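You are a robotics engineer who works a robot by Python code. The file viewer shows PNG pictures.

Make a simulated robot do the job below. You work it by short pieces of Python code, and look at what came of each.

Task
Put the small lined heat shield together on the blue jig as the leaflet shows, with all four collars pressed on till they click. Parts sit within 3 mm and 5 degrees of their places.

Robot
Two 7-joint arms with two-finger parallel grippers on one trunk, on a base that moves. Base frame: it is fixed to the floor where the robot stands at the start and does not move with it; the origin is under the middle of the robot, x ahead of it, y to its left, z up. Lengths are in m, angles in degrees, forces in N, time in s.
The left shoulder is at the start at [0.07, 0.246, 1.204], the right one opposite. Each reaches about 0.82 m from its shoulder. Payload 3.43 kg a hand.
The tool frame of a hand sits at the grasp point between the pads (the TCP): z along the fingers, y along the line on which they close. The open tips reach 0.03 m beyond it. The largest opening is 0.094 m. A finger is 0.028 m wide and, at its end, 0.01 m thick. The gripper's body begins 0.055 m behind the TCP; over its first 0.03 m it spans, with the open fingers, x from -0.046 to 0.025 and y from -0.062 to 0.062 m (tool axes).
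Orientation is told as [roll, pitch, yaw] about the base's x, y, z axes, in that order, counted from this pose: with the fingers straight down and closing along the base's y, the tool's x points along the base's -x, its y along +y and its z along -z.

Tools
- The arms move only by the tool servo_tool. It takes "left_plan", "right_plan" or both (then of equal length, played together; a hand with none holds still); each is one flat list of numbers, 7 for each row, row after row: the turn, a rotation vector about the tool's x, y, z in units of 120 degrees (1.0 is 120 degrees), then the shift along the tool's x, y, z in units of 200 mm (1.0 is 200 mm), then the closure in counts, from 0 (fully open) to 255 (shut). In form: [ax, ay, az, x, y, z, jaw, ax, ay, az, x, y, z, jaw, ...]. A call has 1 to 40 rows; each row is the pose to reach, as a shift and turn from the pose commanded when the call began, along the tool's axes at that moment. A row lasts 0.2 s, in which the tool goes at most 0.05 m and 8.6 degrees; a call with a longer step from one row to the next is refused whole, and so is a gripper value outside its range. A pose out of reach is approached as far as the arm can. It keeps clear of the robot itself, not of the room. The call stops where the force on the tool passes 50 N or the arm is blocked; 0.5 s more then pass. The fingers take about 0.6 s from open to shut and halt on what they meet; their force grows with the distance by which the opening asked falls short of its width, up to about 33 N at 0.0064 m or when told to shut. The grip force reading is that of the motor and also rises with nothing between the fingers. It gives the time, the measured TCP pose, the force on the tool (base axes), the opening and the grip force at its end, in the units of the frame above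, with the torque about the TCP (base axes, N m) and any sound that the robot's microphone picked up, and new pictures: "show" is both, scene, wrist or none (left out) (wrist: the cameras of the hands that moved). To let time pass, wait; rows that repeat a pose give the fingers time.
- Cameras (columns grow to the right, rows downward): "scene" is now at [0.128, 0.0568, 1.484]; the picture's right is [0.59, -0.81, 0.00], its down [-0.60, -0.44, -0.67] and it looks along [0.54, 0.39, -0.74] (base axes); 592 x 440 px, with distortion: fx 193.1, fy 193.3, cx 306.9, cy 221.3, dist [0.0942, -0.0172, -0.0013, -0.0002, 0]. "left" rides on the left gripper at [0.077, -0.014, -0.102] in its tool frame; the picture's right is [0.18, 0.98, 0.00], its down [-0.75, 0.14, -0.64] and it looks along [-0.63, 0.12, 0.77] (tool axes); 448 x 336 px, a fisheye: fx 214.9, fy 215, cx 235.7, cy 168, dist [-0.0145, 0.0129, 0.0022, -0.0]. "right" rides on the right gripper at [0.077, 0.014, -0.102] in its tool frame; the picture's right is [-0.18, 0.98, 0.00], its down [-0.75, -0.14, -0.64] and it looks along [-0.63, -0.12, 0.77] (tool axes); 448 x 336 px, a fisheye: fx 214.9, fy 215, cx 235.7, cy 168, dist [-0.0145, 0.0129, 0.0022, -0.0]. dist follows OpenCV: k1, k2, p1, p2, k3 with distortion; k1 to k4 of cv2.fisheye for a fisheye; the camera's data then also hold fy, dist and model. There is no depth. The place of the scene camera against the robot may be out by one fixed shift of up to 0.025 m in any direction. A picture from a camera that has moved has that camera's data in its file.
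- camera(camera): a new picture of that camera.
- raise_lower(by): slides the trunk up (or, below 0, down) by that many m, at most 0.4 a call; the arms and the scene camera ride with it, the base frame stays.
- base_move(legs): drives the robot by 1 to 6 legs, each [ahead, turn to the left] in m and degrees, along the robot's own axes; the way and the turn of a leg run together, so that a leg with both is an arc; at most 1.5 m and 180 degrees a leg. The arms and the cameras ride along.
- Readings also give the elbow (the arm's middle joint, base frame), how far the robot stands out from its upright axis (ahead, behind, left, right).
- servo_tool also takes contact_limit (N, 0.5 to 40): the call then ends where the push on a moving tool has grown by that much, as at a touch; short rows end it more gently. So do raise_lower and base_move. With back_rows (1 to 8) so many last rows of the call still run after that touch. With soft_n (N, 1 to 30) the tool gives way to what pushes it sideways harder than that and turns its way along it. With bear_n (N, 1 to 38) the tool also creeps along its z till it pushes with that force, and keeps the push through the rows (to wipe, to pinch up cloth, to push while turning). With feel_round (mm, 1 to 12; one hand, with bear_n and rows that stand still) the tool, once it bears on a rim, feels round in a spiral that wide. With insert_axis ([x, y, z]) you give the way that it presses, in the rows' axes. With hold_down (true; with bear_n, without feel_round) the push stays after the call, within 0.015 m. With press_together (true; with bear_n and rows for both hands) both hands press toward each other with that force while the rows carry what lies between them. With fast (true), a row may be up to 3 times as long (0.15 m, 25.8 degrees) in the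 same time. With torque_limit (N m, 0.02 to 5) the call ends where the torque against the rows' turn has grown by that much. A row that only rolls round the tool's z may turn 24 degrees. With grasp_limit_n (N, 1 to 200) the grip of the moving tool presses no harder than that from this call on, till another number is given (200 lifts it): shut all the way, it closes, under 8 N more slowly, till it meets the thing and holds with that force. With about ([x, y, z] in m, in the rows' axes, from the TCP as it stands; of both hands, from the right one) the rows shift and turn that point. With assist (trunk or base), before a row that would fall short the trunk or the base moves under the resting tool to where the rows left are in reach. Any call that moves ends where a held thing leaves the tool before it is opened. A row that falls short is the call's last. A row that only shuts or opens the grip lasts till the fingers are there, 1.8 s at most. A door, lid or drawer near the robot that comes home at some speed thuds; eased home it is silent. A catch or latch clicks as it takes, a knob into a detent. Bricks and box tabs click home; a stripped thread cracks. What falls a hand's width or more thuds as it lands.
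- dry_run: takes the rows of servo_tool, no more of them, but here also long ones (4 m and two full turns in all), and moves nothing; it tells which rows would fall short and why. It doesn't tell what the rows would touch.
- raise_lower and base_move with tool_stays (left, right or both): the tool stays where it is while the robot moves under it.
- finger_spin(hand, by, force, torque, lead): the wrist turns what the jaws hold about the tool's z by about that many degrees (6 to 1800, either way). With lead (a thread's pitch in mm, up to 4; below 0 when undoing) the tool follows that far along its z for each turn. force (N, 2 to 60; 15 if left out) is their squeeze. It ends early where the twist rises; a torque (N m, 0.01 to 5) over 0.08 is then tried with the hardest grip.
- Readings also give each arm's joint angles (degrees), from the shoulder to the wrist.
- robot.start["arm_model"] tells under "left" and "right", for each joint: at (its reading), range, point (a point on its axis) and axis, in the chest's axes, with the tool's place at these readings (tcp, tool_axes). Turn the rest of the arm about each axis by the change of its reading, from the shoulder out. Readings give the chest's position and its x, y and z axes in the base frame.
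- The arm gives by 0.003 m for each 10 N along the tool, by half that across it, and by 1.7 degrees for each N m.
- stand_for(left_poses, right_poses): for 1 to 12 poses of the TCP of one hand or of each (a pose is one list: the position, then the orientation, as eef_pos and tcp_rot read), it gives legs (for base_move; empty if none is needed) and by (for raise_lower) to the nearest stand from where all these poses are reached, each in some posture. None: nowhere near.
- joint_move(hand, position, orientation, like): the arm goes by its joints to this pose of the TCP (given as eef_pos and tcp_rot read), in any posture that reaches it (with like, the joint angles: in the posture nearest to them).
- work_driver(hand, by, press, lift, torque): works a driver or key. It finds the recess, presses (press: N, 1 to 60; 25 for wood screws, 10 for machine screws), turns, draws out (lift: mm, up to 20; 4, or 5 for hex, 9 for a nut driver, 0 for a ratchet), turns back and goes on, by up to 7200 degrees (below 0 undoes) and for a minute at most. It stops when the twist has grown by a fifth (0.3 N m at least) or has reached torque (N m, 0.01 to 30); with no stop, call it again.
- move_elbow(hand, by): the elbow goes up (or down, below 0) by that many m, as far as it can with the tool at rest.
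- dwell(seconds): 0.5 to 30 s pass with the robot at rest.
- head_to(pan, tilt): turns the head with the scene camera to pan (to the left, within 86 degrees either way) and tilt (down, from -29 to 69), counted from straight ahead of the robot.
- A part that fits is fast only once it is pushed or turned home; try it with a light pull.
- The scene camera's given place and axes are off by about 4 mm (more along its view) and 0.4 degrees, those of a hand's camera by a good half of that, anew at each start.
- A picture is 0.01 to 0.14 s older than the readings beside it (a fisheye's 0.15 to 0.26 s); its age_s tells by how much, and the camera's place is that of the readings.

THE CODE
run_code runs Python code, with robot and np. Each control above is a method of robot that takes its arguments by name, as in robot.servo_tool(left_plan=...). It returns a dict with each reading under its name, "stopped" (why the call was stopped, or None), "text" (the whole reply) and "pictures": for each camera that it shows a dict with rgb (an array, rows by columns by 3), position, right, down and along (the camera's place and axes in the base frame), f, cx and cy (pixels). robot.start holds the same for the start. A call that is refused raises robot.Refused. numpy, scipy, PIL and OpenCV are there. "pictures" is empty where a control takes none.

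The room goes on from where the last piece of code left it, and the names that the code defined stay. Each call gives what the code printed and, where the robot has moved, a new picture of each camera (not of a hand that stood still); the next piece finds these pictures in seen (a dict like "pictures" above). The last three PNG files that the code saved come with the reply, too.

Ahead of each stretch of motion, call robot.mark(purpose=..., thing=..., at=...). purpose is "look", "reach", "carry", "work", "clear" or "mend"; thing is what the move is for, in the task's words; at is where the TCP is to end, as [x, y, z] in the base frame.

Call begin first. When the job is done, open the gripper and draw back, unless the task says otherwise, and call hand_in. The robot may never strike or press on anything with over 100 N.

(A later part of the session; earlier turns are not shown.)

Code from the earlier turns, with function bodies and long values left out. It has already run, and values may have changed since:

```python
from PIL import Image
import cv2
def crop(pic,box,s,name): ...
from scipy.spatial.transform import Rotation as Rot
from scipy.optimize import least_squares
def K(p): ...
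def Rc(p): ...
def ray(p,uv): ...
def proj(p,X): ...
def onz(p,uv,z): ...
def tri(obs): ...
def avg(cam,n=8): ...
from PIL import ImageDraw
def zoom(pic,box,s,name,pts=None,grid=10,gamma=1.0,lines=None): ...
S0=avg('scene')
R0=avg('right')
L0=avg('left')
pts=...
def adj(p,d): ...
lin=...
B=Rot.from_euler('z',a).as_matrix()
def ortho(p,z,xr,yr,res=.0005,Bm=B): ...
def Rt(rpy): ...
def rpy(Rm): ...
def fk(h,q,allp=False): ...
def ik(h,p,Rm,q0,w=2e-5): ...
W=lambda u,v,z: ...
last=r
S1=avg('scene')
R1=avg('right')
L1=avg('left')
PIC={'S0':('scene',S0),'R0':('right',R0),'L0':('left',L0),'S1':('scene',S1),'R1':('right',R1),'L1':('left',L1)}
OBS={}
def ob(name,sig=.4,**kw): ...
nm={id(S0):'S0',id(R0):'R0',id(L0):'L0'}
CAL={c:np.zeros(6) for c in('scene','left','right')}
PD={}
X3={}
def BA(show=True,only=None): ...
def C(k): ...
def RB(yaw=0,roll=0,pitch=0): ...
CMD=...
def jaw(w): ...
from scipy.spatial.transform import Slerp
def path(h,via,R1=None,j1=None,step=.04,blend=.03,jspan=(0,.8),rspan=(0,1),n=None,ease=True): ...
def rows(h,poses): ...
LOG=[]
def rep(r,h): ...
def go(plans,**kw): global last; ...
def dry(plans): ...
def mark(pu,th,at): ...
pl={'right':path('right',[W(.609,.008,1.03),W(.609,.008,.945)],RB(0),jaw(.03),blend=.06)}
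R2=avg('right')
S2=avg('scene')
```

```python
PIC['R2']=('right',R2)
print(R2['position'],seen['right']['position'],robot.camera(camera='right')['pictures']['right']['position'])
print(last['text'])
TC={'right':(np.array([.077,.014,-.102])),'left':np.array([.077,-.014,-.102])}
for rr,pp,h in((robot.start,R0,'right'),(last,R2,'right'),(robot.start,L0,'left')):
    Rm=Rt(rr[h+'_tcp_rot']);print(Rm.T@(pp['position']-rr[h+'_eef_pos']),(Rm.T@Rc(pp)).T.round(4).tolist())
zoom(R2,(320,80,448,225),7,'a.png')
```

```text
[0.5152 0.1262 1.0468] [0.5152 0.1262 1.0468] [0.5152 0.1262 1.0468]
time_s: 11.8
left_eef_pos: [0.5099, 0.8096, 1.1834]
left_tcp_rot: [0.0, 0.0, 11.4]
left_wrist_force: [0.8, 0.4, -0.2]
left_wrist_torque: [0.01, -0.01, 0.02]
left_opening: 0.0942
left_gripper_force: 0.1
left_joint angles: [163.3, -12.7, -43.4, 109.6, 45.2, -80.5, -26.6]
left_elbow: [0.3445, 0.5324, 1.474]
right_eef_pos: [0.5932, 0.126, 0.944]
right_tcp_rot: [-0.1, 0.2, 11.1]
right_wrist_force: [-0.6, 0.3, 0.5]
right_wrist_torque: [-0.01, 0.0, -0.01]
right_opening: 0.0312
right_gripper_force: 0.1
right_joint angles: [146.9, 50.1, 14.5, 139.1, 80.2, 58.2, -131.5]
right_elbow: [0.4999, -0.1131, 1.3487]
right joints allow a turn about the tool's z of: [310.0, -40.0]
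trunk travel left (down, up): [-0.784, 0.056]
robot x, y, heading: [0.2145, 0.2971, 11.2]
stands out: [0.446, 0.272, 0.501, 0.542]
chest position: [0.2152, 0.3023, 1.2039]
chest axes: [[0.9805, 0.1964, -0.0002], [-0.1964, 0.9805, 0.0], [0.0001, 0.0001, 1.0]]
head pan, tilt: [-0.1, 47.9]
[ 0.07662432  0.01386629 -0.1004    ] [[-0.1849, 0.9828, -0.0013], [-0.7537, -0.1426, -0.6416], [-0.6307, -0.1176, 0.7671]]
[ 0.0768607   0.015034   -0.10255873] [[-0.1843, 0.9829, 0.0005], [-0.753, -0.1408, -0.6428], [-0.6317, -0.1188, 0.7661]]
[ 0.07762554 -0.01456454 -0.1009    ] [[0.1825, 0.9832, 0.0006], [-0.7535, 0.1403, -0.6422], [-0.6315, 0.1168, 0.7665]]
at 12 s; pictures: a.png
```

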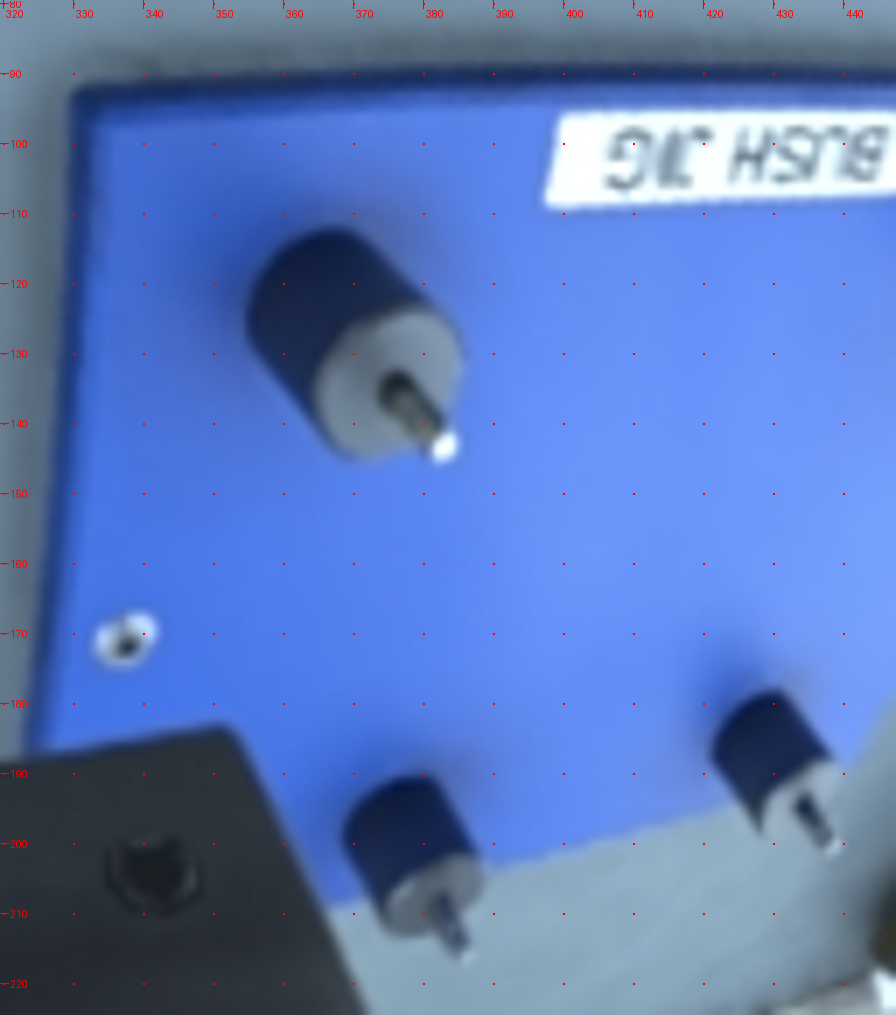

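```python
Ln=robot.camera(camera='left')['pictures']['left']
print(L1['position'],Ln['position'],L1['along'],Ln['along'],S1['position'],S2['position'],S1['along'],S2['along'])
ob('sl0',sig=.3,R2=(237.3,105.9));ob('co0',sig=.4,R2=(198.6,125));ob('co1',sig=.3,R2=(234.8,177.5));ob('brdNL',R2=(269.3,65.4))
ob('jig_nearright',R2=(332.3,95.2));ob('screwR',R2=(337.6,171));ob('pinNR_base',sig=.3,R2=(375.2,134.5));ob('pinNR_tip',sig=.3,R2=(382.9,143.3),R0=(385.3,87),S1=(344.2,294))
ob('pinFR_base',R2=(381.6,207.4));ob('pinFR_tip',R2=(386,215.7));ob('pinFL_base',R2=(433.6,193.6));ob('pinFL_tip',R2=(438.6,200.6),R1=(288.7,44.6),R0=(430.8,120.5))
ob('sl0top',sig=.3,R2=(237.4,114.1),R0=(324,82),S1=(391.6,310.5),R1=(112.8,1.8))
ob('sl1top',R1=(97.2,44.8),S1=(405.8,287.2));ob('sl2top',R1=(118.6,76),S1=(390.2,263));ob('sl3top',R1=(136.6,90.7),S1=(378.1,252))
BA(only=('sl','co','pin','brd'))
RCAM={'right':np.array([[-0.1846,0.9828,0],[-0.7531,-0.1415,-0.6425],[-0.6315,-0.1186,0.7663]]).T,'left':np.array([[0.1846,0.9828,0],[-0.7531,0.1415,-0.6425],[-0.6315,0.1186,0.7663]]).T}
def toolcam(h,pic):
    q=dict(pic);q['position']=TC[h];q['right'],q['down'],q['along']=RCAM[h].T; return adj(q,CAL[h])
def toolpose(h,pic):
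    Rm=Rc(pic)@RCAM[h].T; return pic['position']-Rm@TC[h],Rm
print(toolpose('right',R2)[0]@B,PD['R2'])
tc=toolcam('right',R2)
def fingers(w,z=.03): return [[ [.014,s*w/2,-.02],[.014,s*w/2,z],[-.014,s*w/2,z],[-.014,s*w/2,-.02]] for s in(1,-1)]
def circ(c,r,n=40,Rm=np.eye(3)):
    t=np.linspace(0,2*np.pi,n); return np.array(c)+r*np.c_[np.cos(t),np.sin(t),0*t]@Rm.T
c=C('R2')
Ls=[proj(tc,np.array(f)) for f in fingers(.0312)]+[proj(c,circ(X3['sl0'],.012)),proj(c,circ(X3['sl0top'],.0055)),proj(c,circ(X3['sl0top'],.003)),proj(c,circ(X3['co1'],.012)),proj(c,circ(X3['co1'],.007)),proj(c,circ(X3['co0'],.012))]
zoom(R2,(170,80,290,200),8,'a.png',lines=Ls)
zoom(R2,(345,105,400,155),12,'b.png',lines=[proj(c,circ(X3['pinNR_base'],.012)),proj(c,circ(X3['pinNR_base'],.0025)),proj(c,circ(X3['pinNR_tip'],.0025))])
```

```text
[0.438  0.7795 1.2839] [0.438  0.7794 1.2839] [ 0.5942  0.2394 -0.7678] [ 0.5943  0.2394 -0.7677] [0.3582 0.3307 1.4844] [0.3582 0.3307 1.4841] [ 0.6572  0.131  -0.7423] [ 0.6572  0.1309 -0.7423]
scene [-3.8  4.4  4.4 -1.   4.6 -1.7] [2.4 2.3 1.8 2.4 2.4 1.7]
left [-2.2  0.7  0.1 -2.   0.4  2.8] [1.8 1.8 1.7 2.9 2.4 1.7]
right [ 0.1 -1.  -0.9 -3.8  0.4 -0.7] [1.6 1.7 1.7 2.2 1.8 1.4]
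rms 0.4839421799427117
pinNL_tip [644.7 334.3 902.4] [1.8 1.9 2.5] 0.2
pinNL_base [645.7 334.4 883.6] [1.8 1.8 2.5] 0.1
pinFR_tip [777.2 193.8 900. ] [1.7 1.8 2.1] 0.4
pinFR_base [776.7 193.5 883.6] [1.7 1.8 2.1] 0.4
pinFL_base [776.7 308.2 884.6] [1.7 1.8 2.1] 0.2
brdNL [576.   43.8 853. ] [1.6 1.7 2.3] 0.4
brdNR [576.3 -91.2 853.5] [1.7 1.7 2.3] 0.6
sl0 [608.9   8.4 859.1] [1.7 1.7 2.4] 0.6
co0 [620.  -32.2 862.8] [1.7 1.7 2.2] 0.3
pinNR_base [644.8 143.6 884.6] [1.7 1.9 2.3] 0.6
sl1 [679.7 -56.7 859.1] [1.8 1.9 2.5] 0.3
co1 [694.6 -10.5 862.6] [1.8 1.7 2.2] 0.3
sl2 [764.2 -34.  858.6] [2.  2.  2.9] 0.2
co2 [750.1   7.8 861.9] [2. 2. 3.] 0.5
sl3 [808.3  -4.1 859.8] [2.1 2.  3.1] 0.2
co3 [820.  -57.2 861.9] [2.3 2.1 3.2] 0.5
pinNR_tip [645.  143.9 900.6] [1.6 1.8 2.1] 0.3
pinFL_tip [777.5 309.4 900.5] [1.7 1.8 2.2] 0.2
sl0top [610.2   8.4 874.1] [1.6 1.6 2.1] 0.3
sl1top [679.9 -56.9 874.4] [1.9 2.3 3.4] 0.0
sl2top [764.1 -33.9 874.4] [2.2 2.6 4.1] 0.2
sl3top [809.2  -5.1 874.1] [2.5 2.6 4.5] 0.0
[0.60656699 0.00832363 0.94457945] [-0.00028174  0.00003273 -0.00009923 -0.00003456 -0.0000933  -0.00022205]
at 12 s; pictures: a.png, b.png
```

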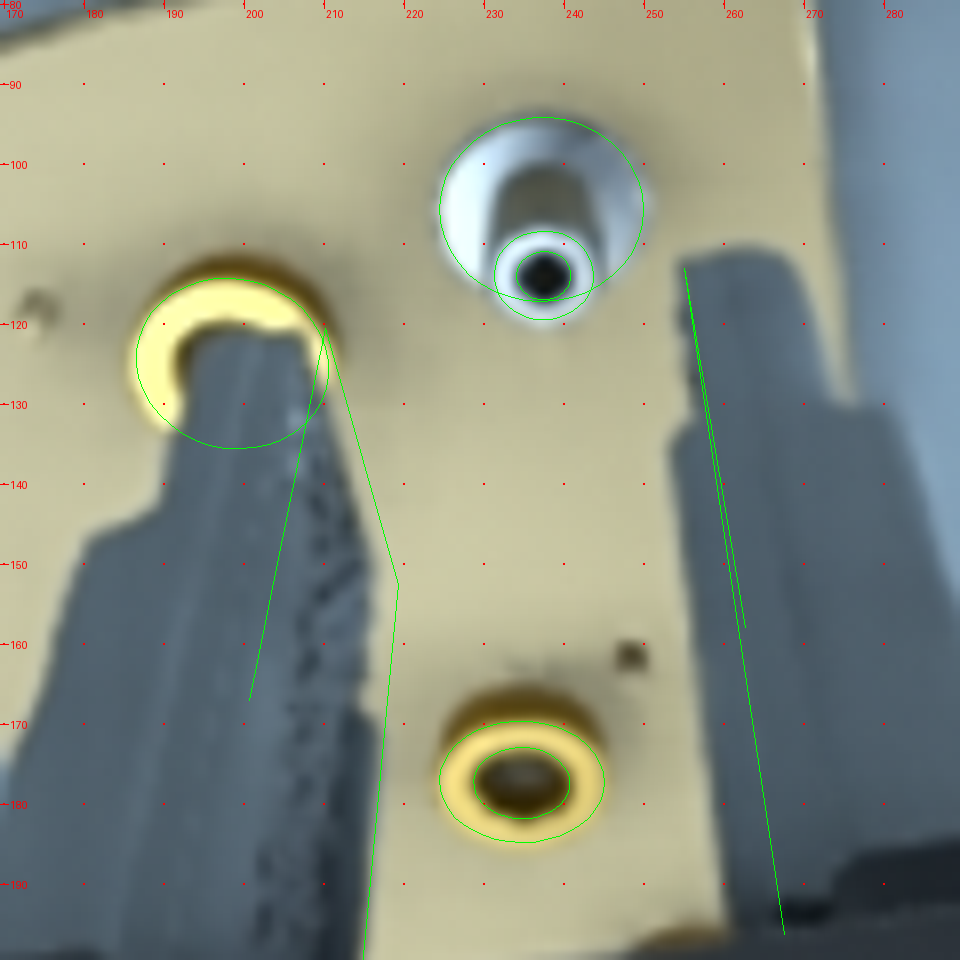

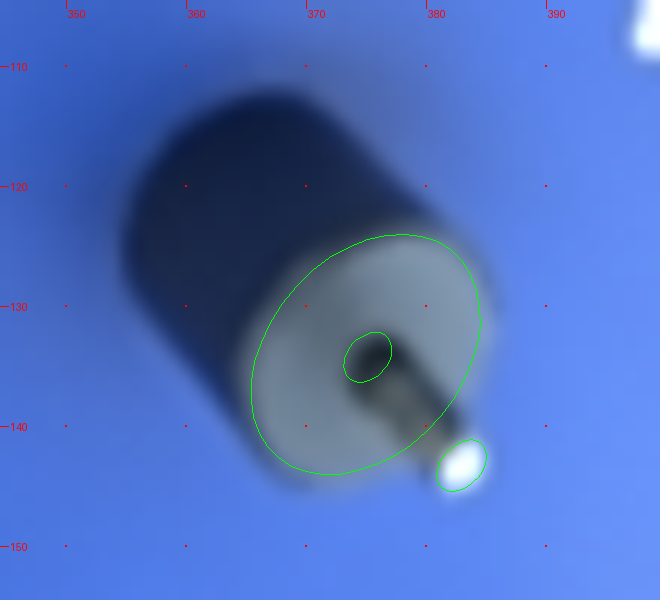

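```python
def here(h):
    p=robot.camera(camera=h)['pictures'][h]; return toolpose(h,p)
def off(h): return CMD[h][0]-here(h)[0]
h='right'
tg=W(.6095,.0088,.892)
mark('reach','first sleeve',tg)
r=go({h:path(h,[tg+off(h)],step=.02)})
R3=avg('right');PIC['R3']=('right',R3)
print(toolpose(h,R3)[0]@B*1000,rpy(B.T@toolpose(h,R3)[1]))
c=C('R3')
Ls=[proj(c,circ(X3['sl0'],.012)),proj(c,circ(X3['sl0top'],.0055)),proj(c,circ(X3['co0'],.012))]
zoom(R3,(170,80,290,200),8,'a.png',lines=Ls)
a=zoom(R1,(140,115,190,175),10,None);b=zoom(R1,(285,95,335,155),10,None);c_=zoom(L0,(140,95,190,155),10,None);d=zoom(L1,(285,115,335,175),10,None)
def tile(ims,nc,name):
    w=max(i.width for i in ims);hh=max(i.height for i in ims);o=Image.new('RGB',(w*nc,hh*(-(-len(ims)//nc))))
    for k,i in enumerate(ims):o.paste(i,(w*(k%nc),hh*(k//nc)))
    o.save(name)
tile([a,b,c_,d],2,'b.png')
```

```text
right t 13.1 meas [609.7   9.7 892.3] cmd [611.9   8.5 892.4] rot [-0.1  0.2 -0.2] F [ 0.3  0.  -0.8] T [ 0.    0.   -0.01] open 0.0312 0.1 q [134.0, 47.0, 16.5, 135.1, 72.4, 51.3, -122.7] chest z 1.2039 stop None
    {"right joints allow a turn about the tool's z of": [310.0, -50.0]}
[609.7566507    8.6941644  892.92151451] [-0.13182377  0.1550952  -0.19900952]
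at 13 s; pictures: scene, right, a.png, b.png
```

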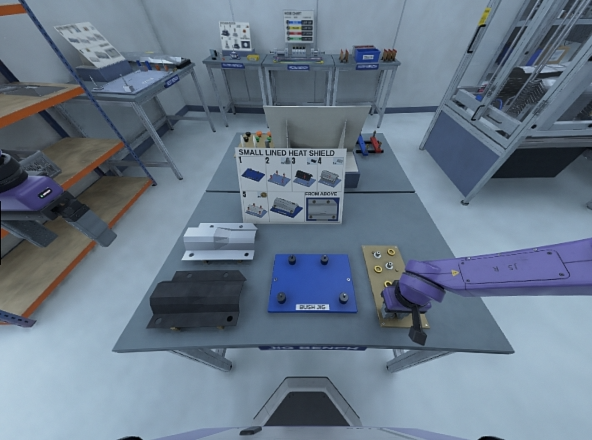

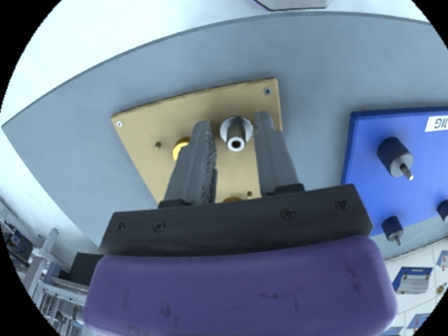

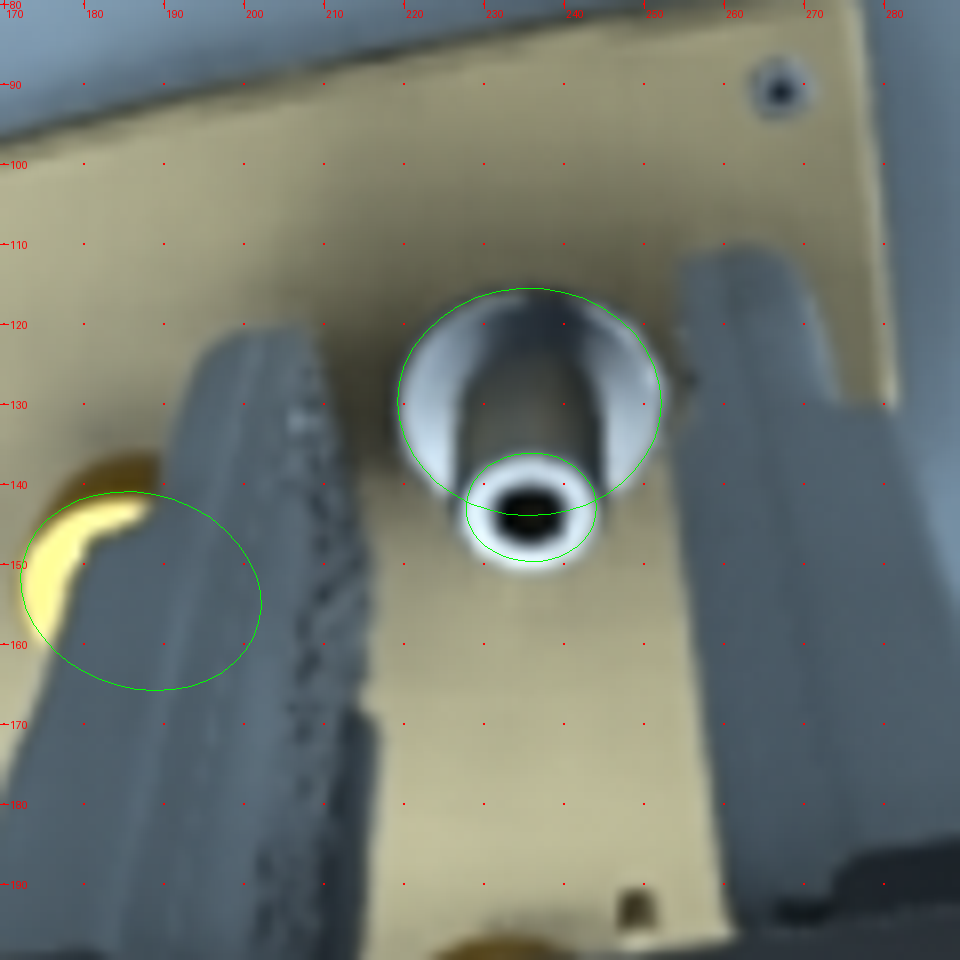

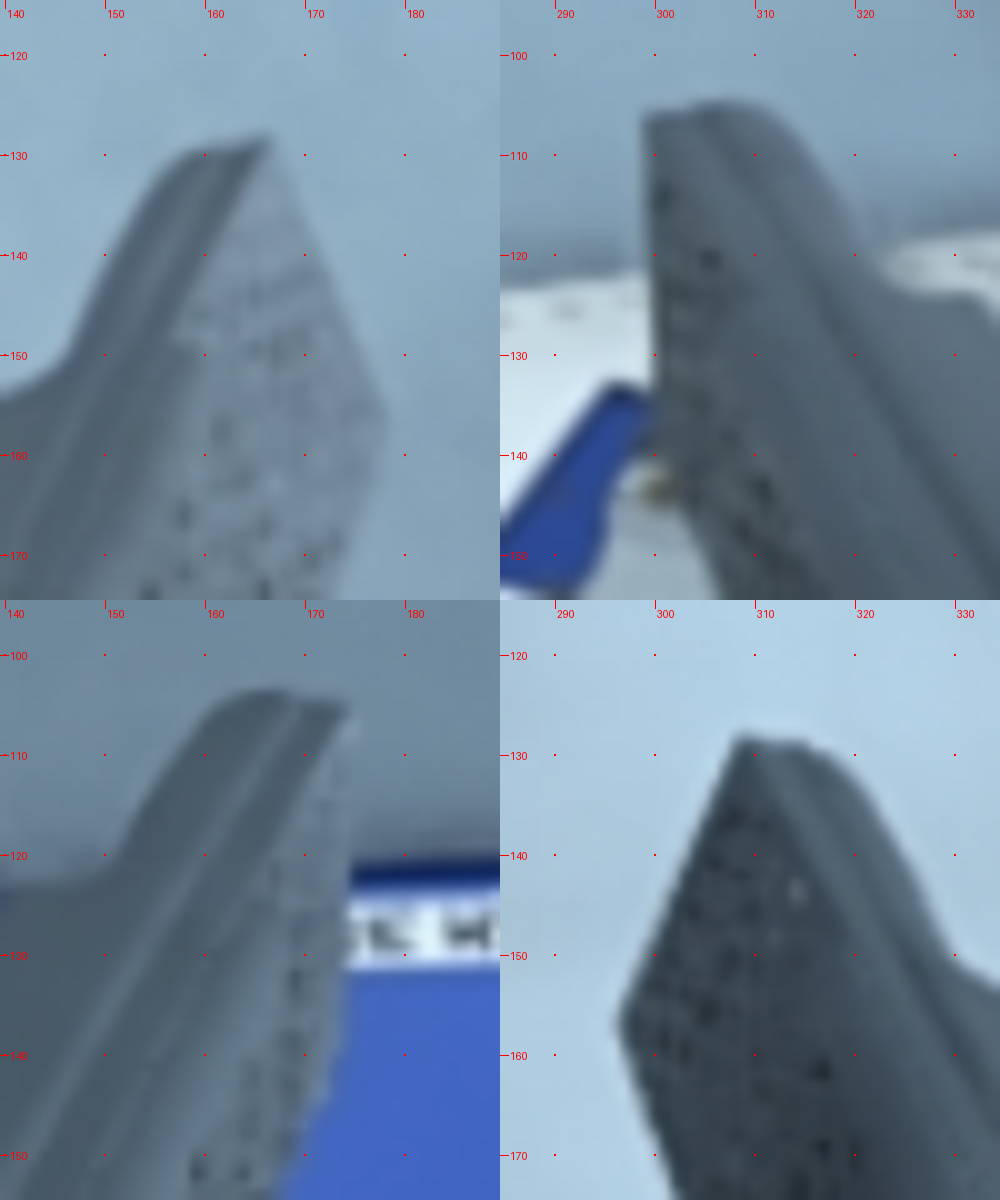

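```python
FING=[('right',[.014,-.047,.03],(166.5,127.7)),('right',[-.014,-.047,.03],(178.6,156.3)),('right',[.014,.047,.03],(298.6,105.7)),
('right',[.014,.0156,.03],(254,111.5)),('right',[.014,-.0156,.03],(207.8,119.8)),('right',[-.014,-.0156,.03],(216.3,150.5)),
('left',[.014,-.047,.03],(174.3,104.7)),('left',[.014,.047,.03],(308,127.7)),('left',[-.014,.047,.03],(296,156.7))]
for hh,X,u in FING: print(hh,(proj(toolcam(hh,R2),X)-u).round(1))
def BA(show=True,only=None):
    cams=list(CAL);pics=list(PIC);names=[n for n in OBS if len(OBS[n])>1]
    x0=np.r_[np.concatenate([CAL[c] for c in cams]),np.concatenate([PD.get(p,np.zeros(6)) for p in pics]),np.zeros(3),np.concatenate([X3[n] if n in X3 else tri([(PIC[k][1],v[0]) for k,v in OBS[n].items()])[0] for n in names])]
    idx={p:[i for i,n in enumerate(names) if p in OBS[n]] for p in pics}
    U={p:np.array([OBS[names[i]][p][0] for i in idx[p]]) for p in pics};SG={p:np.array([OBS[names[i]][p][1] for i in idx[p]]) for p in pics}
    pr=np.r_[[.01]*3,[.007]*3,([.0025]*3+[.004]*3)*2,([.0002]*3+[.0004]*3)*len(pics),[.0005]*3]
    n0=len(pr)
    base={}
    for hh in('left','right'):
        q=dict(R2);q['position']=TC[hh];q['right'],q['down'],q['along']=RCAM[hh].T;base[hh]=q
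    def f(x):
        X=x[n0:].reshape(-1,3);o=[x[:n0]/pr]
        for hh in base:
            c=cams.index(hh);q=adj(base[hh],x[6*c:6*c+6]);F=np.array([a[1] for a in FING if a[0]==hh]);u=np.array([a[2] for a in FING if a[0]==hh])
            o.append(((proj(q,F+np.sign(F)*x[n0-3:n0])-u)/.6).ravel())
        for j,p in enumerate(pics):
            if not idx[p]: continue
            c=cams.index(PIC[p][0]); q=adj(PIC[p][1],x[6*c:6*c+6]+x[18+6*j:24+6*j])
            o.append(((proj(q,X[idx[p]])-U[p])/SG[p][:,None]).ravel())
        return np.concatenate(o)
    r=least_squares(f,x0,loss='soft_l1',f_scale=2,x_scale=.001)
    x=r.x
    for i,c in enumerate(cams):CAL[c]=x[6*i:6*i+6]
    for j,p in enumerate(pics):PD[p]=x[18+6*j:24+6*j]
    sd=np.sqrt(np.diag(np.linalg.inv(r.jac.T@r.jac)))
    for i,n in enumerate(names):X3[n]=x[n0+3*i:n0+3*i+3]
    if show:
        for i,c in enumerate(cams): print(c,(CAL[c]*1000).round(1),(sd[6*i:6*i+6]*1000).round(1))
        print('rms',np.sqrt(np.mean(r.fun[n0:]**2)),'fing',x[n0-3:n0]*1000)
        for i,n in enumerate(names):
            if only and not n.startswith(only): continue
            e=max(np.linalg.norm(proj(C(k),X3[n])-v[0]) for k,v in OBS[n].items())
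            print(n,(X3[n]@B*1000).round(1),(sd[n0+3*i:n0+3*i+3]*1000).round(1),round(e,1))
ob('sl0top',sig=.2,R3=(235.7,143.9));ob('sl0',sig=.4,R3=(235.8,130.6));ob('bscrewNL',sig=.25,R3=(267.2,90.8),R2=(261.4,74.6),S1=(382.8,323),R0=(329.8,65))
BA(only=('sl','co','pin','brd','bs'))
tp,tR=toolpose('right',R3)
print(tR.T@(X3['sl0top']-tp),tR.T@(X3['sl0']-tp))
zoom(R3,(345,100,448,255),6,'a.png',pts=[proj(C('R3'),X3[n]) for n in X3 if n.startswith('pin')])
```

```text
right [2.4 1.2]
right [2.5 2.5]
right [1.5 1.3]
right [1.  1.5]
right [2.4 0.8]
right [3.  2.1]
left [-0.7 -0.1]
left [-2.8 -0.9]
left [-3.1  0.2]
scene [-5.   4.7  5.1  1.4  5.7 -2.8] [1.7 1.5 1.1 1.9 2.  1.1]
left [-4.1  0.1  0.8 -5.8  3.9  2.7] [0.4 0.5 1.  1.6 1.4 1.1]
right [ 1.5  0.2 -0.6 -4.4  0.3 -1. ] [0.3 0.4 1.1 1.3 1.1 0.8]
rms 0.5084811989505509 fing [-0.48099917  0.56254939 -0.01748203]
pinNL_tip [645.6 334.  903.8] [1.2 1.  1.9] 0.1
pinNL_base [646.7 334.4 884.8] [1.1 0.9 1.8] 0.2
pinFR_tip [778.5 194.4 900.9] [0.8 0.6 1.3] 0.4
pinFR_base [778.  194.1 884.5] [0.9 0.6 1.3] 0.5
pinFL_base [778.  308.7 885.5] [0.8 0.7 1.3] 0.2
brdNL [577.6  44.7 853.8] [0.7 0.4 1.6] 0.4
brdNR [578.  -90.5 854.1] [0.9 0.7 1.6] 0.7
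sl0 [610.6   9.5 859.5] [0.9 0.3 1.7] 0.8
co0 [621.6 -31.3 863.5] [0.8 0.5 1.5] 0.4
pinNR_base [646.2 144.4 885.5] [0.9 1.  1.6] 0.6
sl1 [681.3 -55.9 859.8] [1.1 1.  1.9] 0.2
co1 [696.1  -9.5 863.4] [1.  0.4 1.4] 0.4
sl2 [765.8 -33.2 859.6] [1.3 1.1 2.4] 0.2
co2 [751.6   8.5 862.9] [1.3 1.1 2.5] 0.5
sl3 [809.8  -3.3 860.9] [1.5 1.1 2.6] 0.2
co3 [821.5 -56.4 863. ] [1.7 1.3 2.8] 0.5
pinNR_tip [646.4 144.6 901.5] [0.8 0.8 1.4] 0.2
pinFL_tip [778.9 309.9 901.3] [0.9 0.8 1.4] 0.3
sl0top [611.8   9.4 875.1] [0.7 0.3 1.3] 0.2
sl1top [681.5 -56.  875.6] [1.2 1.7 3. ] 0.1
sl2top [765.5 -33.  875.8] [1.6 1.9 3.7] 0.3
sl3top [810.5  -4.2 875.6] [2.  1.9 4.2] 0.0
bscrewNL [584.7  36.2 856.5] [0.7 0.3 1.7] 0.4
[-0.00205667  0.00070705  0.01779395] [-0.00093252  0.00087483  0.03341057]
at 13 s; pictures: a.png
```

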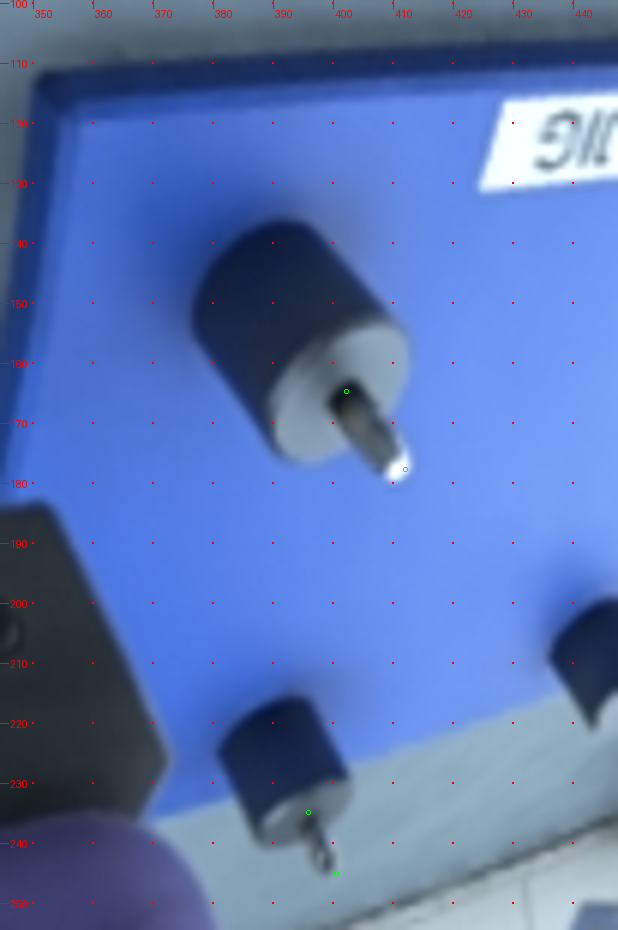

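```python
h='right'
p=CMD[h][0]+W(.001,.0006,-.001)
mark('reach','first sleeve',p)
r=go({h:[[p,CMD[h][1],jaw(.02)],[p,CMD[h][1],jaw(.014)],[p,CMD[h][1],255]]})
G0=avg('right',4)
zoom(G0,(190,90,280,180),6,'a.png')
print(toolpose(h,G0)[0]@B*1000)
if .006<r['right_opening']<.014:
    tg=W(.646,.334,.968)
    mark('carry','first sleeve',W(.646,.334,.922))
    r=go({h:path(h,[p+[0,0,.016]],step=.008,ease=False)+(lambda c:(CMD.__setitem__(h,[p+[0,0,.016],c[1],c[2]]),path(h,[p+[0,0,.08],tg+W(.002,0,0)],blend=.04),CMD.__setitem__(h,c))[1])(CMD[h])})
    R4=avg('right');PIC['R4']=('right',R4)
    print(toolpose(h,R4)[0]@B*1000,rpy(B.T@toolpose(h,R4)[1]))
    zoom(R4,(190,70,280,170),10,'b.png',pts=[proj(C('R4'),X3[n]) for n in X3 if n.startswith('pin')])
```

```text
right t 14.0 meas [610.    8.5 890.6] cmd [612.9   9.1 891.4] rot [-0.1  0.1 -0.2] F [ 0.4  1.3 -0.1] T [ 0.01 -0.   -0.02] open 0.0127 32.5 q [133.7, 46.9, 16.6, 134.8, 72.3, 51.2, -122.6] chest z 1.2039 stop None
    {'left_mean force': [0.16, 0.03, 0.53], 'right_mean force': [-0.48, 0.14, -0.15], "right joints allow a turn about the tool's z of": [310.0, -50.0]}
[609.82030181  10.09261964 891.2133479 ]
right t 17.7 meas [647.5 334.2 968. ] cmd [648. 334. 968.] rot [-0.1  0.2 -0.2] F [-0.1 -1.2  0. ] T [0.   0.01 0.04] open 0.0127 33.3 q [117.7, -2.8, 59.7, 99.1, 98.7, 68.0, -112.4] chest z 1.2043 stop None
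    {"right joints allow a turn about the tool's z of": [240.0, -60.0]}
[645.68906726 336.02120136 968.3215119 ] [-0.10769248  0.15062738 -0.06769794]
at 18 s; pictures: scene, right, a.png, b.png
```

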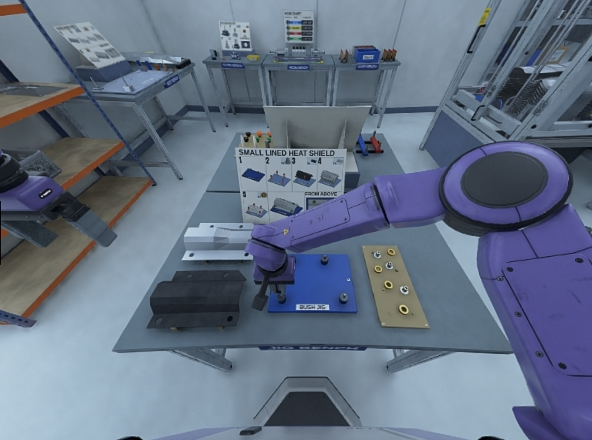

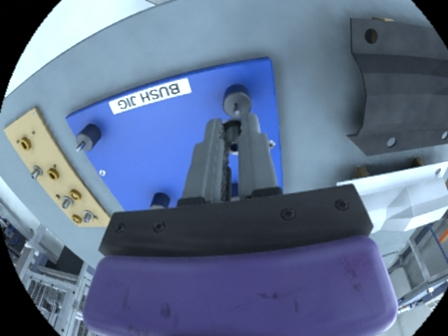

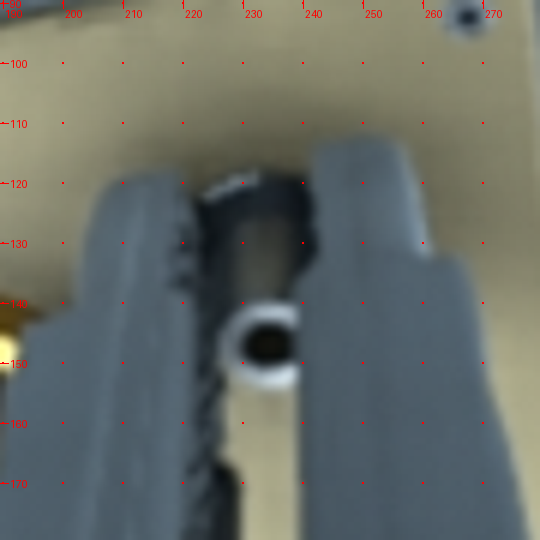

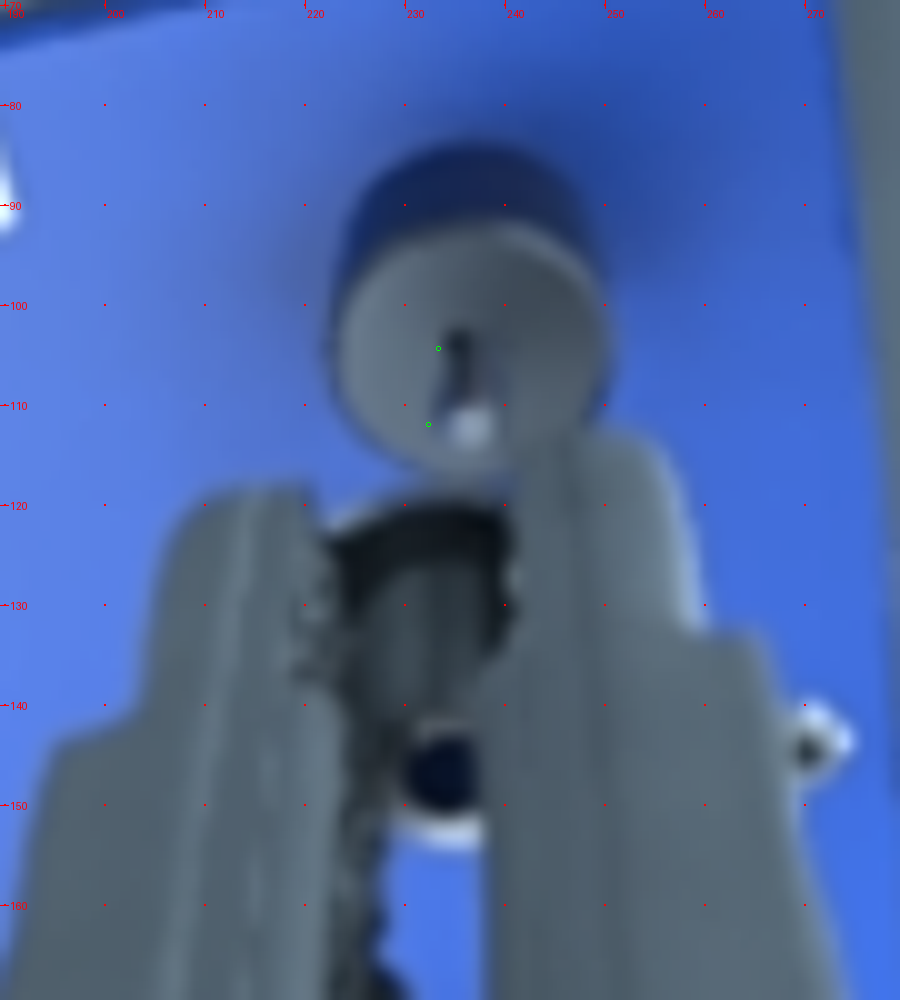

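```python
c=C('R4')
names=[n for n in X3]
uv={n:proj(c,X3[n]) for n in names}
sel=['jig_nearleft','jig_nearright','screwL','screwR','pinNR_tip','hNR','hFR','hFL','cNR','sh_cNR','sl1top','co1']
def patches(pic,uvs,name,r=12,s=12,nc=4,gamma=1):
    ims=[]
    for n,(u,v) in uvs.items():
        u0,v0=int(round(u)),int(round(v)); im=zoom(pic,(u0-r,v0-r,u0+r,v0+r),s,None,pts=[(u,v)],grid=5,gamma=gamma); ImageDraw.Draw(im).text((60,im.height-14),n+' %.1f %.1f'%(u,v),fill='yellow'); ims.append(im)
    tile(ims,nc,name)
patches(R4,{n:uv[n] for n in sel},'a.png')
```

```text
at 18 s; pictures: a.png
```

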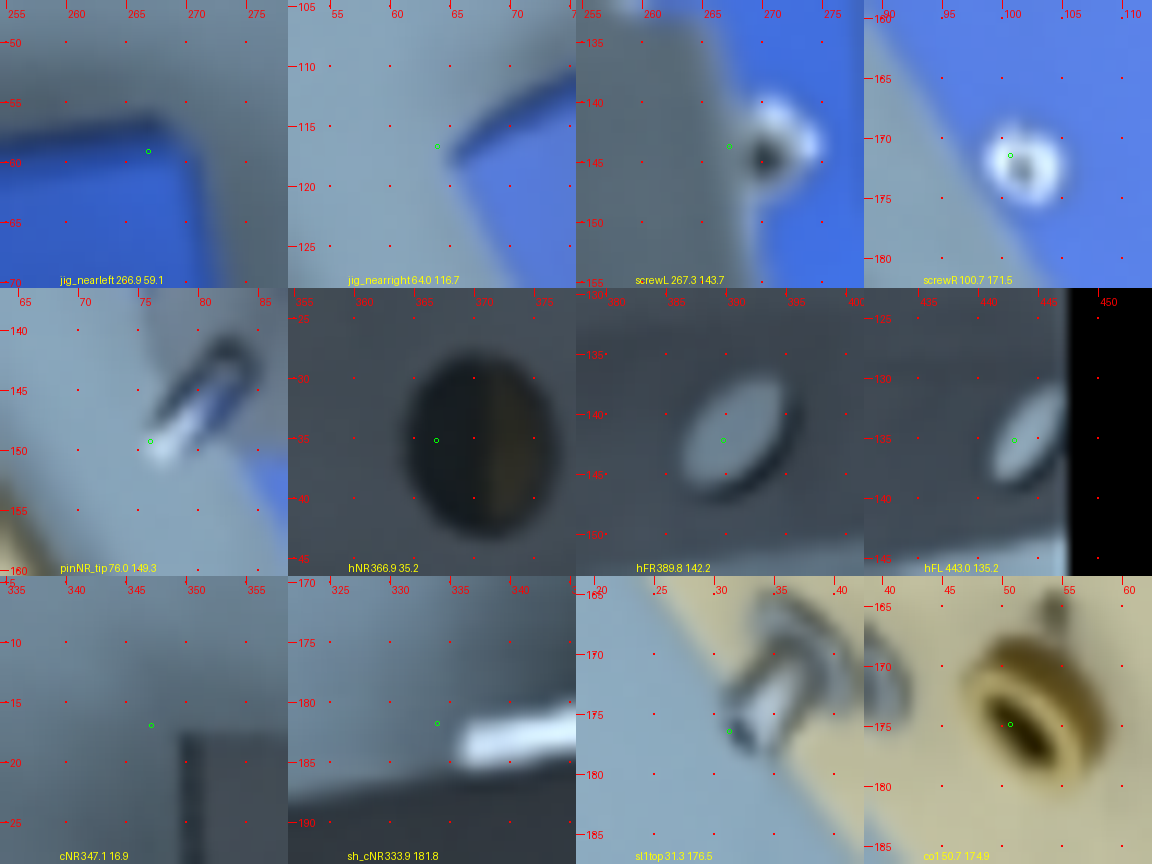

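```python
import inspect
PSIG={}
def setpose(pic,h,p,Rm):
    q=dict(pic);q['position']=p+Rm@TC[h];q['right'],q['down'],q['along']=(Rm@RCAM[h]).T;return q
Rtrue=RB(-.17,-.12,.15); dl=W(-.0023,.00045,-.0002)
CMD['right'][0]=CMD['right'][0]+dl;CMD['right'][1]=Rtrue
for k,p in(('R2',W(.609,.008,.945)),('R3',W(.6119,.0085,.8924)),('R4',W(.648,.334,.968))):
    PIC[k]=('right',setpose(PIC[k][1],'right',p+dl,Rtrue));PSIG[k]=.0006
from scipy.sparse import lil_matrix
LINK=[]  # (a,b): b is plumb over a
def BA(show=True,only=None):
    cams=list(CAL);pics=list(PIC);names=[n for n in OBS if len(OBS[n])>1]
    x0=np.r_[np.concatenate([CAL[c] for c in cams]),np.concatenate([PD.get(p,np.zeros(6)) for p in pics]),np.zeros(3),np.concatenate([X3[n] if n in X3 else tri([(PIC[k][1],v[0]) for k,v in OBS[n].items()])[0] for n in names])]
    idx={p:[i for i,n in enumerate(names) if p in OBS[n]] for p in pics}
    U={p:np.array([OBS[names[i]][p][0] for i in idx[p]]) for p in pics};SG={p:np.array([OBS[names[i]][p][1] for i in idx[p]]) for p in pics}
    pr=np.r_[[.01]*3,[.007]*3,([.0025]*3+[.004]*3)*2,np.concatenate([[PSIG.get(p,.0009)]*3+[.0009]*3 for p in pics]),[.0005]*3]
    n0=len(pr); base={}
    for hh in('left','right'):
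        q=dict(R2);q['position']=TC[hh];q['right'],q['down'],q['along']=RCAM[hh].T;base[hh]=q
    blocks=[(list(range(n0)),lambda x:x[:n0]/pr)]
    for hh in base:
        c=cams.index(hh);F=np.array([a[1] for a in FING if a[0]==hh]);u=np.array([a[2] for a in FING if a[0]==hh])
        blocks.append((list(range(6*c,6*c+6))+[n0-3,n0-2,n0-1],lambda x,c=c,F=F,u=u,hh=hh:((proj(adj(base[hh],x[6*c:6*c+6]),F+np.sign(F)*x[n0-3:n0])-u)/.6).ravel()))
    for j,p in enumerate(pics):
        if not idx[p]: continue
        c=cams.index(PIC[p][0])
        blocks.append((list(range(6*c,6*c+6))+list(range(18+6*j,24+6*j))+[n0+3*i+k for i in idx[p] for k in range(3)],
          lambda x,c=c,j=j,p=p:((proj(adj(PIC[p][1],x[6*c:6*c+6]+x[18+6*j:24+6*j]),x[n0:].reshape(-1,3)[idx[p]])-U[p])/SG[p][:,None]).ravel()))
    for a,b,ax in LINK:
        if a in names and b in names:
            ia=[n0+3*names.index(a)+k for k in ax];ib=[n0+3*names.index(b)+k for k in ax]
            blocks.append((ia+ib,lambda x,ia=ia,ib=ib:(x[ia]-x[ib])/.0001))
    f=lambda x:np.concatenate([b[1](x) for b in blocks])
    def J(x):
        o=[]
        for cols,fn in blocks:
            f0=fn(x);M=np.zeros((len(f0),len(x)))
            for k in cols:
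                y=x.copy();y[k]+=1e-6;M[:,k]=(fn(y)-f0)/1e-6
            o.append(M)
        return np.vstack(o)
    r=least_squares(f,x0,jac=J,loss='soft_l1',f_scale=2,x_scale=.001,max_nfev=15)
    x=r.x
    for i,c in enumerate(cams):CAL[c]=x[6*i:6*i+6]
    for j,p in enumerate(pics):PD[p]=x[18+6*j:24+6*j]
    sd=np.sqrt(np.diag(np.linalg.inv(r.jac.T@r.jac)))
    for i,n in enumerate(names):X3[n]=x[n0+3*i:n0+3*i+3]
    if show:
        for i,c in enumerate(cams): print(c,(CAL[c]*1000).round(1),(sd[6*i:6*i+6]*1000).round(1))
        print('rms',np.sqrt(np.mean(r.fun[n0:]**2)),'fing',(x[n0-3:n0]*1000).round(1))
        for i,n in enumerate(names):
            if only and not n.startswith(only): continue
            e=max(np.linalg.norm(proj(C(k),X3[n])-v[0]) for k,v in OBS[n].items())
            print(n,(X3[n]@B*1000).round(1),(sd[n0+3*i:n0+3*i+3]*1000).round(1),round(e,1))
for n in('NL','NR','FL','FR'):
    LINK.append(('pin%s_base'%n,'pin%s_tip'%n,(0,1)))
    if n!='NL': LINK+= [('pinNL_base','pin%s_base'%n,(2,)),('pinNL_tip','pin%s_tip'%n,(2,)),('hNL','h'+n,(2,)),('sh_hNL','sh_h'+n,(2,))]
for i in(1,2,3): LINK+=[('sl0top','sl%dtop'%i,(2,)),('co0','co%d'%i,(2,)),('sl0','sl%d'%i,(2,))]
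ob('pinNL_tip',sig=.2,R4=(236.6,112.2));ob('pinNL_base',sig=.3,R4=(236.6,104.5));ob('screwL',R4=(270.3,144.6));ob('screwR',R4=(101.8,172.5));ob('pinNR_tip',R4=(77,149.8),R3=(410.7,177.3));ob('pinNR_base',R3=(401.3,165.2))
ob('jig_nearleft',sig=.6,R4=(269.8,58.7));ob('jig_nearright',sig=.6,R4=(65,118.3));ob('hNR',R4=(370.7,35.7));ob('hFR',R4=(391.4,142.2));ob('co1',R4=(51.4,175.6));ob('sl1top',R4=(32.3,177))
BA(only=('pin','sl','co','h'))
def tpose(k):
    h,p=PIC[k]; return toolpose(h,adj(p,PD.get(k,np.zeros(6))))
tp,tR=tpose('R4');print('tool',tp@B*1000,'cmd',CMD['right'][0]@B*1000)
tc=toolcam('right',R2)
for z in(.015,.016,.017): print('bore',onz(tc,(234.2,146.9),z)*1000)
print('pin tip',tR.T@(X3['pinNL_tip']-tp)*1000,'base',tR.T@(X3['pinNL_base']-tp)*1000)
s=onz(tc,(234.2,146.9),.0162)
Ls=[proj(tc,circ(s,.0033)),proj(tc,circ(s,.006)),proj(tc,circ(s+[0,0,.018],.012)),proj(tc,circ(s+[0,0,.018],.0065)),proj(C('R4'),circ(X3['pinNL_tip'],.0025)),proj(C('R4'),circ(X3['pinNL_base'],.0125))]
zoom(R4,(205,80,265,165),12,'b.png',lines=Ls,gamma=.7)
```

```text
scene [-4.5  2.8  5.8 -0.9  4.9 -2.3] [1.9 2.  1.4 2.5 2.3 1.6]
left [-3.9  0.1  1.  -5.1  2.8  2.7] [0.5 0.6 1.1 2.4 2.1 1.5]
right [ 1.5  0.2 -0.6 -4.6  0.4 -1.2] [0.3 0.5 1.2 2.  1.4 1.3]
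rms 0.5007550373437926 fing [-0.5  0.5 -0. ]
pinNL_tip [646.7 335.2 901.3] [0.8 0.5 1.2] 0.5
pinNL_base [646.7 335.2 884.9] [0.8 0.5 1.2] 0.2
pinFR_tip [778.2 194.6 901.2] [0.9 0.6 1.2] 0.4
pinFR_base [778.2 194.6 884.9] [0.9 0.6 1.2] 0.6
pinFL_base [778.6 309.5 884.9] [0.9 0.7 1.2] 0.3
sl0 [610.7   9.7 859.5] [0.9 0.5 1.5] 0.6
co0 [621.9 -31.1 863.3] [0.9 0.6 1.4] 0.3
hNR [591.7 475.3 875.3] [0.9 0.8 1.4] 0.3
hNL [592.4 665.  875.3] [1.1 1.1 1.4] 0.6
pinNR_base [646.6 144.7 884.9] [0.8 0.5 1.2] 0.6
sl1 [681.5 -55.5 859.5] [1.1 0.9 1.5] 0.3
co1 [696.4  -9.3 863.3] [1.  0.6 1.4] 0.2
sl2 [765.9 -32.7 859.5] [1.3 1.  1.5] 0.1
co2 [751.6   9.1 863.3] [1.2 0.9 1.4] 0.5
sl3 [810.3  -3.3 859.5] [1.3 1.  1.5] 0.2
co3 [821.4 -55.6 863.3] [1.3 1.  1.4] 0.5
hFL [724.2 638.4 875.3] [1.1 1.1 1.5] 0.3
hFR [723.8 524.9 875.3] [1.  0.9 1.4] 0.3
pinNR_tip [646.6 144.7 901.2] [0.7 0.5 1.2] 0.6
pinFL_tip [778.6 309.5 901.3] [0.9 0.7 1.2] 0.4
sl0top [612.    9.5 874.8] [0.8 0.4 1.4] 0.3
sl1top [681.9 -55.8 874.8] [1.1 1.  1.4] 0.1
sl2top [765.8 -32.9 874.8] [1.3 1.  1.4] 0.3
sl3top [810.8  -3.9 874.8] [1.3 1.  1.4] 0.0
tool [645.37767239 333.74606024 967.02754907] cmd [645.7  334.45 967.8 ]
bore [-2.64142795 -0.40642777 15.        ]
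bore [-3.3184367  -0.54190112 16.        ]
bore [-3.99544545 -0.67737447 17.        ]
pin tip [-1.55349248  1.56042339 65.769907  ] base [-1.58457285  1.5939998  82.11488713]
at 18 s; pictures: b.png
```

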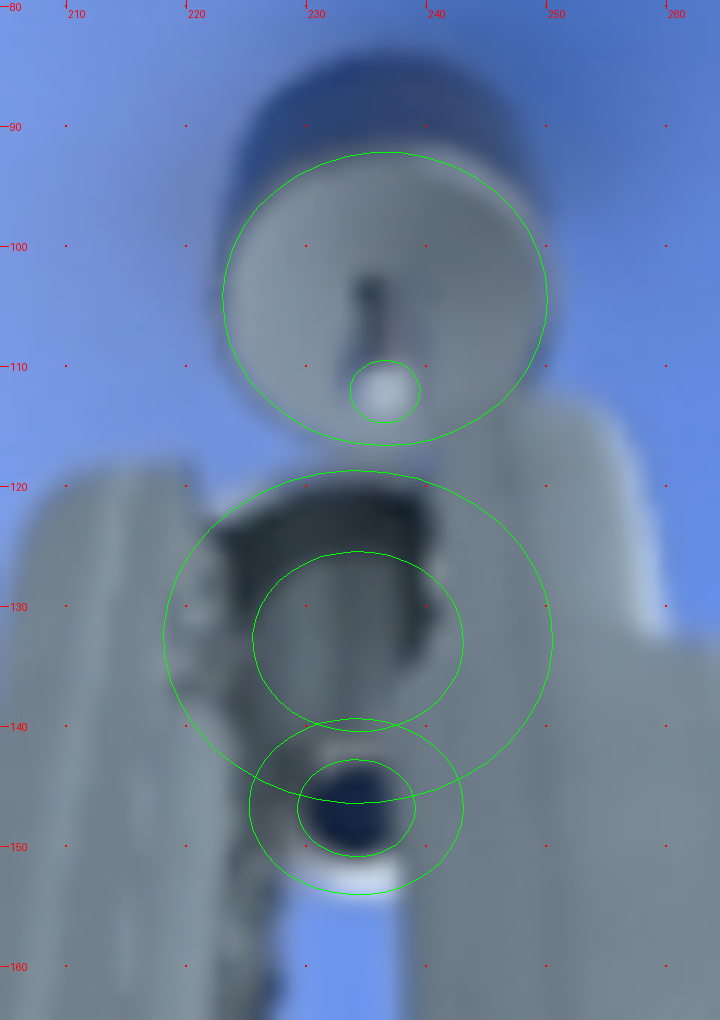

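```python
from scipy.ndimage import map_coordinates,gaussian_filter
def handmask(pic):
    m=np.zeros(pic['rgb'].shape[:2],np.uint8)
    cv2.fillPoly(m,[np.array([(0,335),(70,300),(92,240),(108,207),(155,198),(175,142),(190,116),(270,106),(285,127),(305,181),(357,180),(378,228),(400,290),(447,335)])],1)
    return m
def samp(im,uv): return np.stack([map_coordinates(im[...,k],[uv[:,1],uv[:,0]],order=1,mode='nearest') for k in range(3)],1)
def track1(cref,cnew,X,rad=.008,mask=None,search=.004,step=.0005):
    g=np.arange(-rad,rad+1e-9,step);G=np.array([(a,b,0) for a in g for b in g if a*a+b*b<=rad*rad])+X
    ur,un=proj(cref,G),proj(cnew,G);ok=np.ones(len(G),bool);H,Wd=cnew['rgb'].shape[:2]
    for u,cc in((ur,cref),(un,cnew)):
        H,Wd=cc['rgb'].shape[:2]
        ok&=(u[:,0]>3)&(u[:,0]<Wd-4)&(u[:,1]>3)&(u[:,1]<H-4)
        if mask is not None: ok&=mask[np.clip(u[:,1].round().astype(int),0,H-1),np.clip(u[:,0].round().astype(int),0,Wd-1)]==0
    if ok.mean()<.6: return None,0
    G=G[ok];A=samp(gaussian_filter(cref['rgb'].astype(float),(.6,.6,0)),ur[ok]);A-=A.mean(0);A/=np.linalg.norm(A)
    im=gaussian_filter(cnew['rgb'].astype(float),(.6,.6,0));un=un[ok]
    def res(d):
        Bq=samp(im,un+d);Bq-=Bq.mean(0);Bq/=np.linalg.norm(Bq)+1e-9;return (Bq-A).ravel()
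    best=min(((np.sum(res(np.array([a,b]))**2),a,b) for a in range(-4,5) for b in range(-4,5)))
    r=least_squares(lambda d:res(d-10),np.array(best[1:])+10.01,diff_step=1e-2)
    return proj(cnew,X)+r.x-10,1-r.cost
def locate(kref,cnew,feats,mask=None,show=True,rs=.0012):
    cref=C(kref) if isinstance(kref,str) else kref;Xs=[];Us=[];ns=[]
    for n,(X,rad) in feats.items():
        u,q=track1(cref,cnew,X,rad,mask)
        if u is not None and q>.85: Xs.append(X);Us.append(u);ns.append((n,round(q,2)))
    Xs=np.array(Xs);Us=np.array(Us)
    r=least_squares(lambda d:np.r_[(proj(adj(cnew,d),Xs)-Us).ravel()/.25,d[:3]/.003,d[3:]/rs],np.zeros(6),loss='soft_l1',x_scale=.001)
    q=adj(cnew,r.x)
    if show: print('shift',((q['position']-cnew['position'])@B*1000).round(2),'rot',np.degrees(B.T@Rc(cnew)@r.x[3:]).round(2),[(n,list((proj(q,X)-u).round(1))) for n,X,u in zip(ns,Xs,Us)].__repr__().replace('np.float64',''))
    return q
def cam2tool(h,c):
    t=toolcam(h,c);Rm=Rc(c)@Rc(t).T;return c['position']-Rm@t['position'],Rm
MR=handmask(R2)
zj=np.mean([X3[n][2] for n in X3 if n.startswith('jig')]);print(zj)
FJ={n:(X3[n],.008) for n in('screwL','screwR','jig_nearleft','jig_nearright','jig_farleft','jig_farright')}
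FJ.update({'lab1':(W(.626,.215,zj),.016),'lab2':(W(.626,.275,zj),.02)})
FB={n:(X3[n],.008) for n in('brdNL','brdNR','bscrewNL')}
FP={n:(X3[n],.014) for n in X3 if n.startswith('pin') and n.endswith('base')}
g=dict(C('R3'));g['rgb']=G0['rgb']
g=locate('R3',g,{**FJ,**FB,**FP},MR)
tp,tR=cam2tool('right',g);print(tp@B*1000,tpose('R3')[0]@B*1000)
X=onz(g,(234.2,146.7),X3['sl0top'][2]);print(X@B*1000,tR.T@(X-tp)*1000)
```

```text
0.8592407655432077
shift [ 0.53  0.12 -4.26] rot [ 0.03 -0.02 -0.01] [(('jig_nearright', (0.99)), [(0.0), (0.1)]), (('lab1', (0.99)), [(-0.0), (-0.0)]), (('brdNL', (0.98)), [(-0.0), (-0.1)]), (('brdNR', (0.99)), [(0.1), (-0.0)]), (('bscrewNL', (0.95)), [(-0.1), (-0.0)]), (('pinFR_base', (0.97)), [(-0.0), (0.2)]), (('pinNR_base', (0.99)), [(0.0), (-0.0)])]
[609.86657976   9.17757282 889.0796927 ] [609.30311801   9.0150894  893.32228017]
[611.85177883   8.86809253 874.76681022] [-2.01603616 -0.28272354 14.3091252 ]
at 18 s; pictures: none, as the robot has not moved
```

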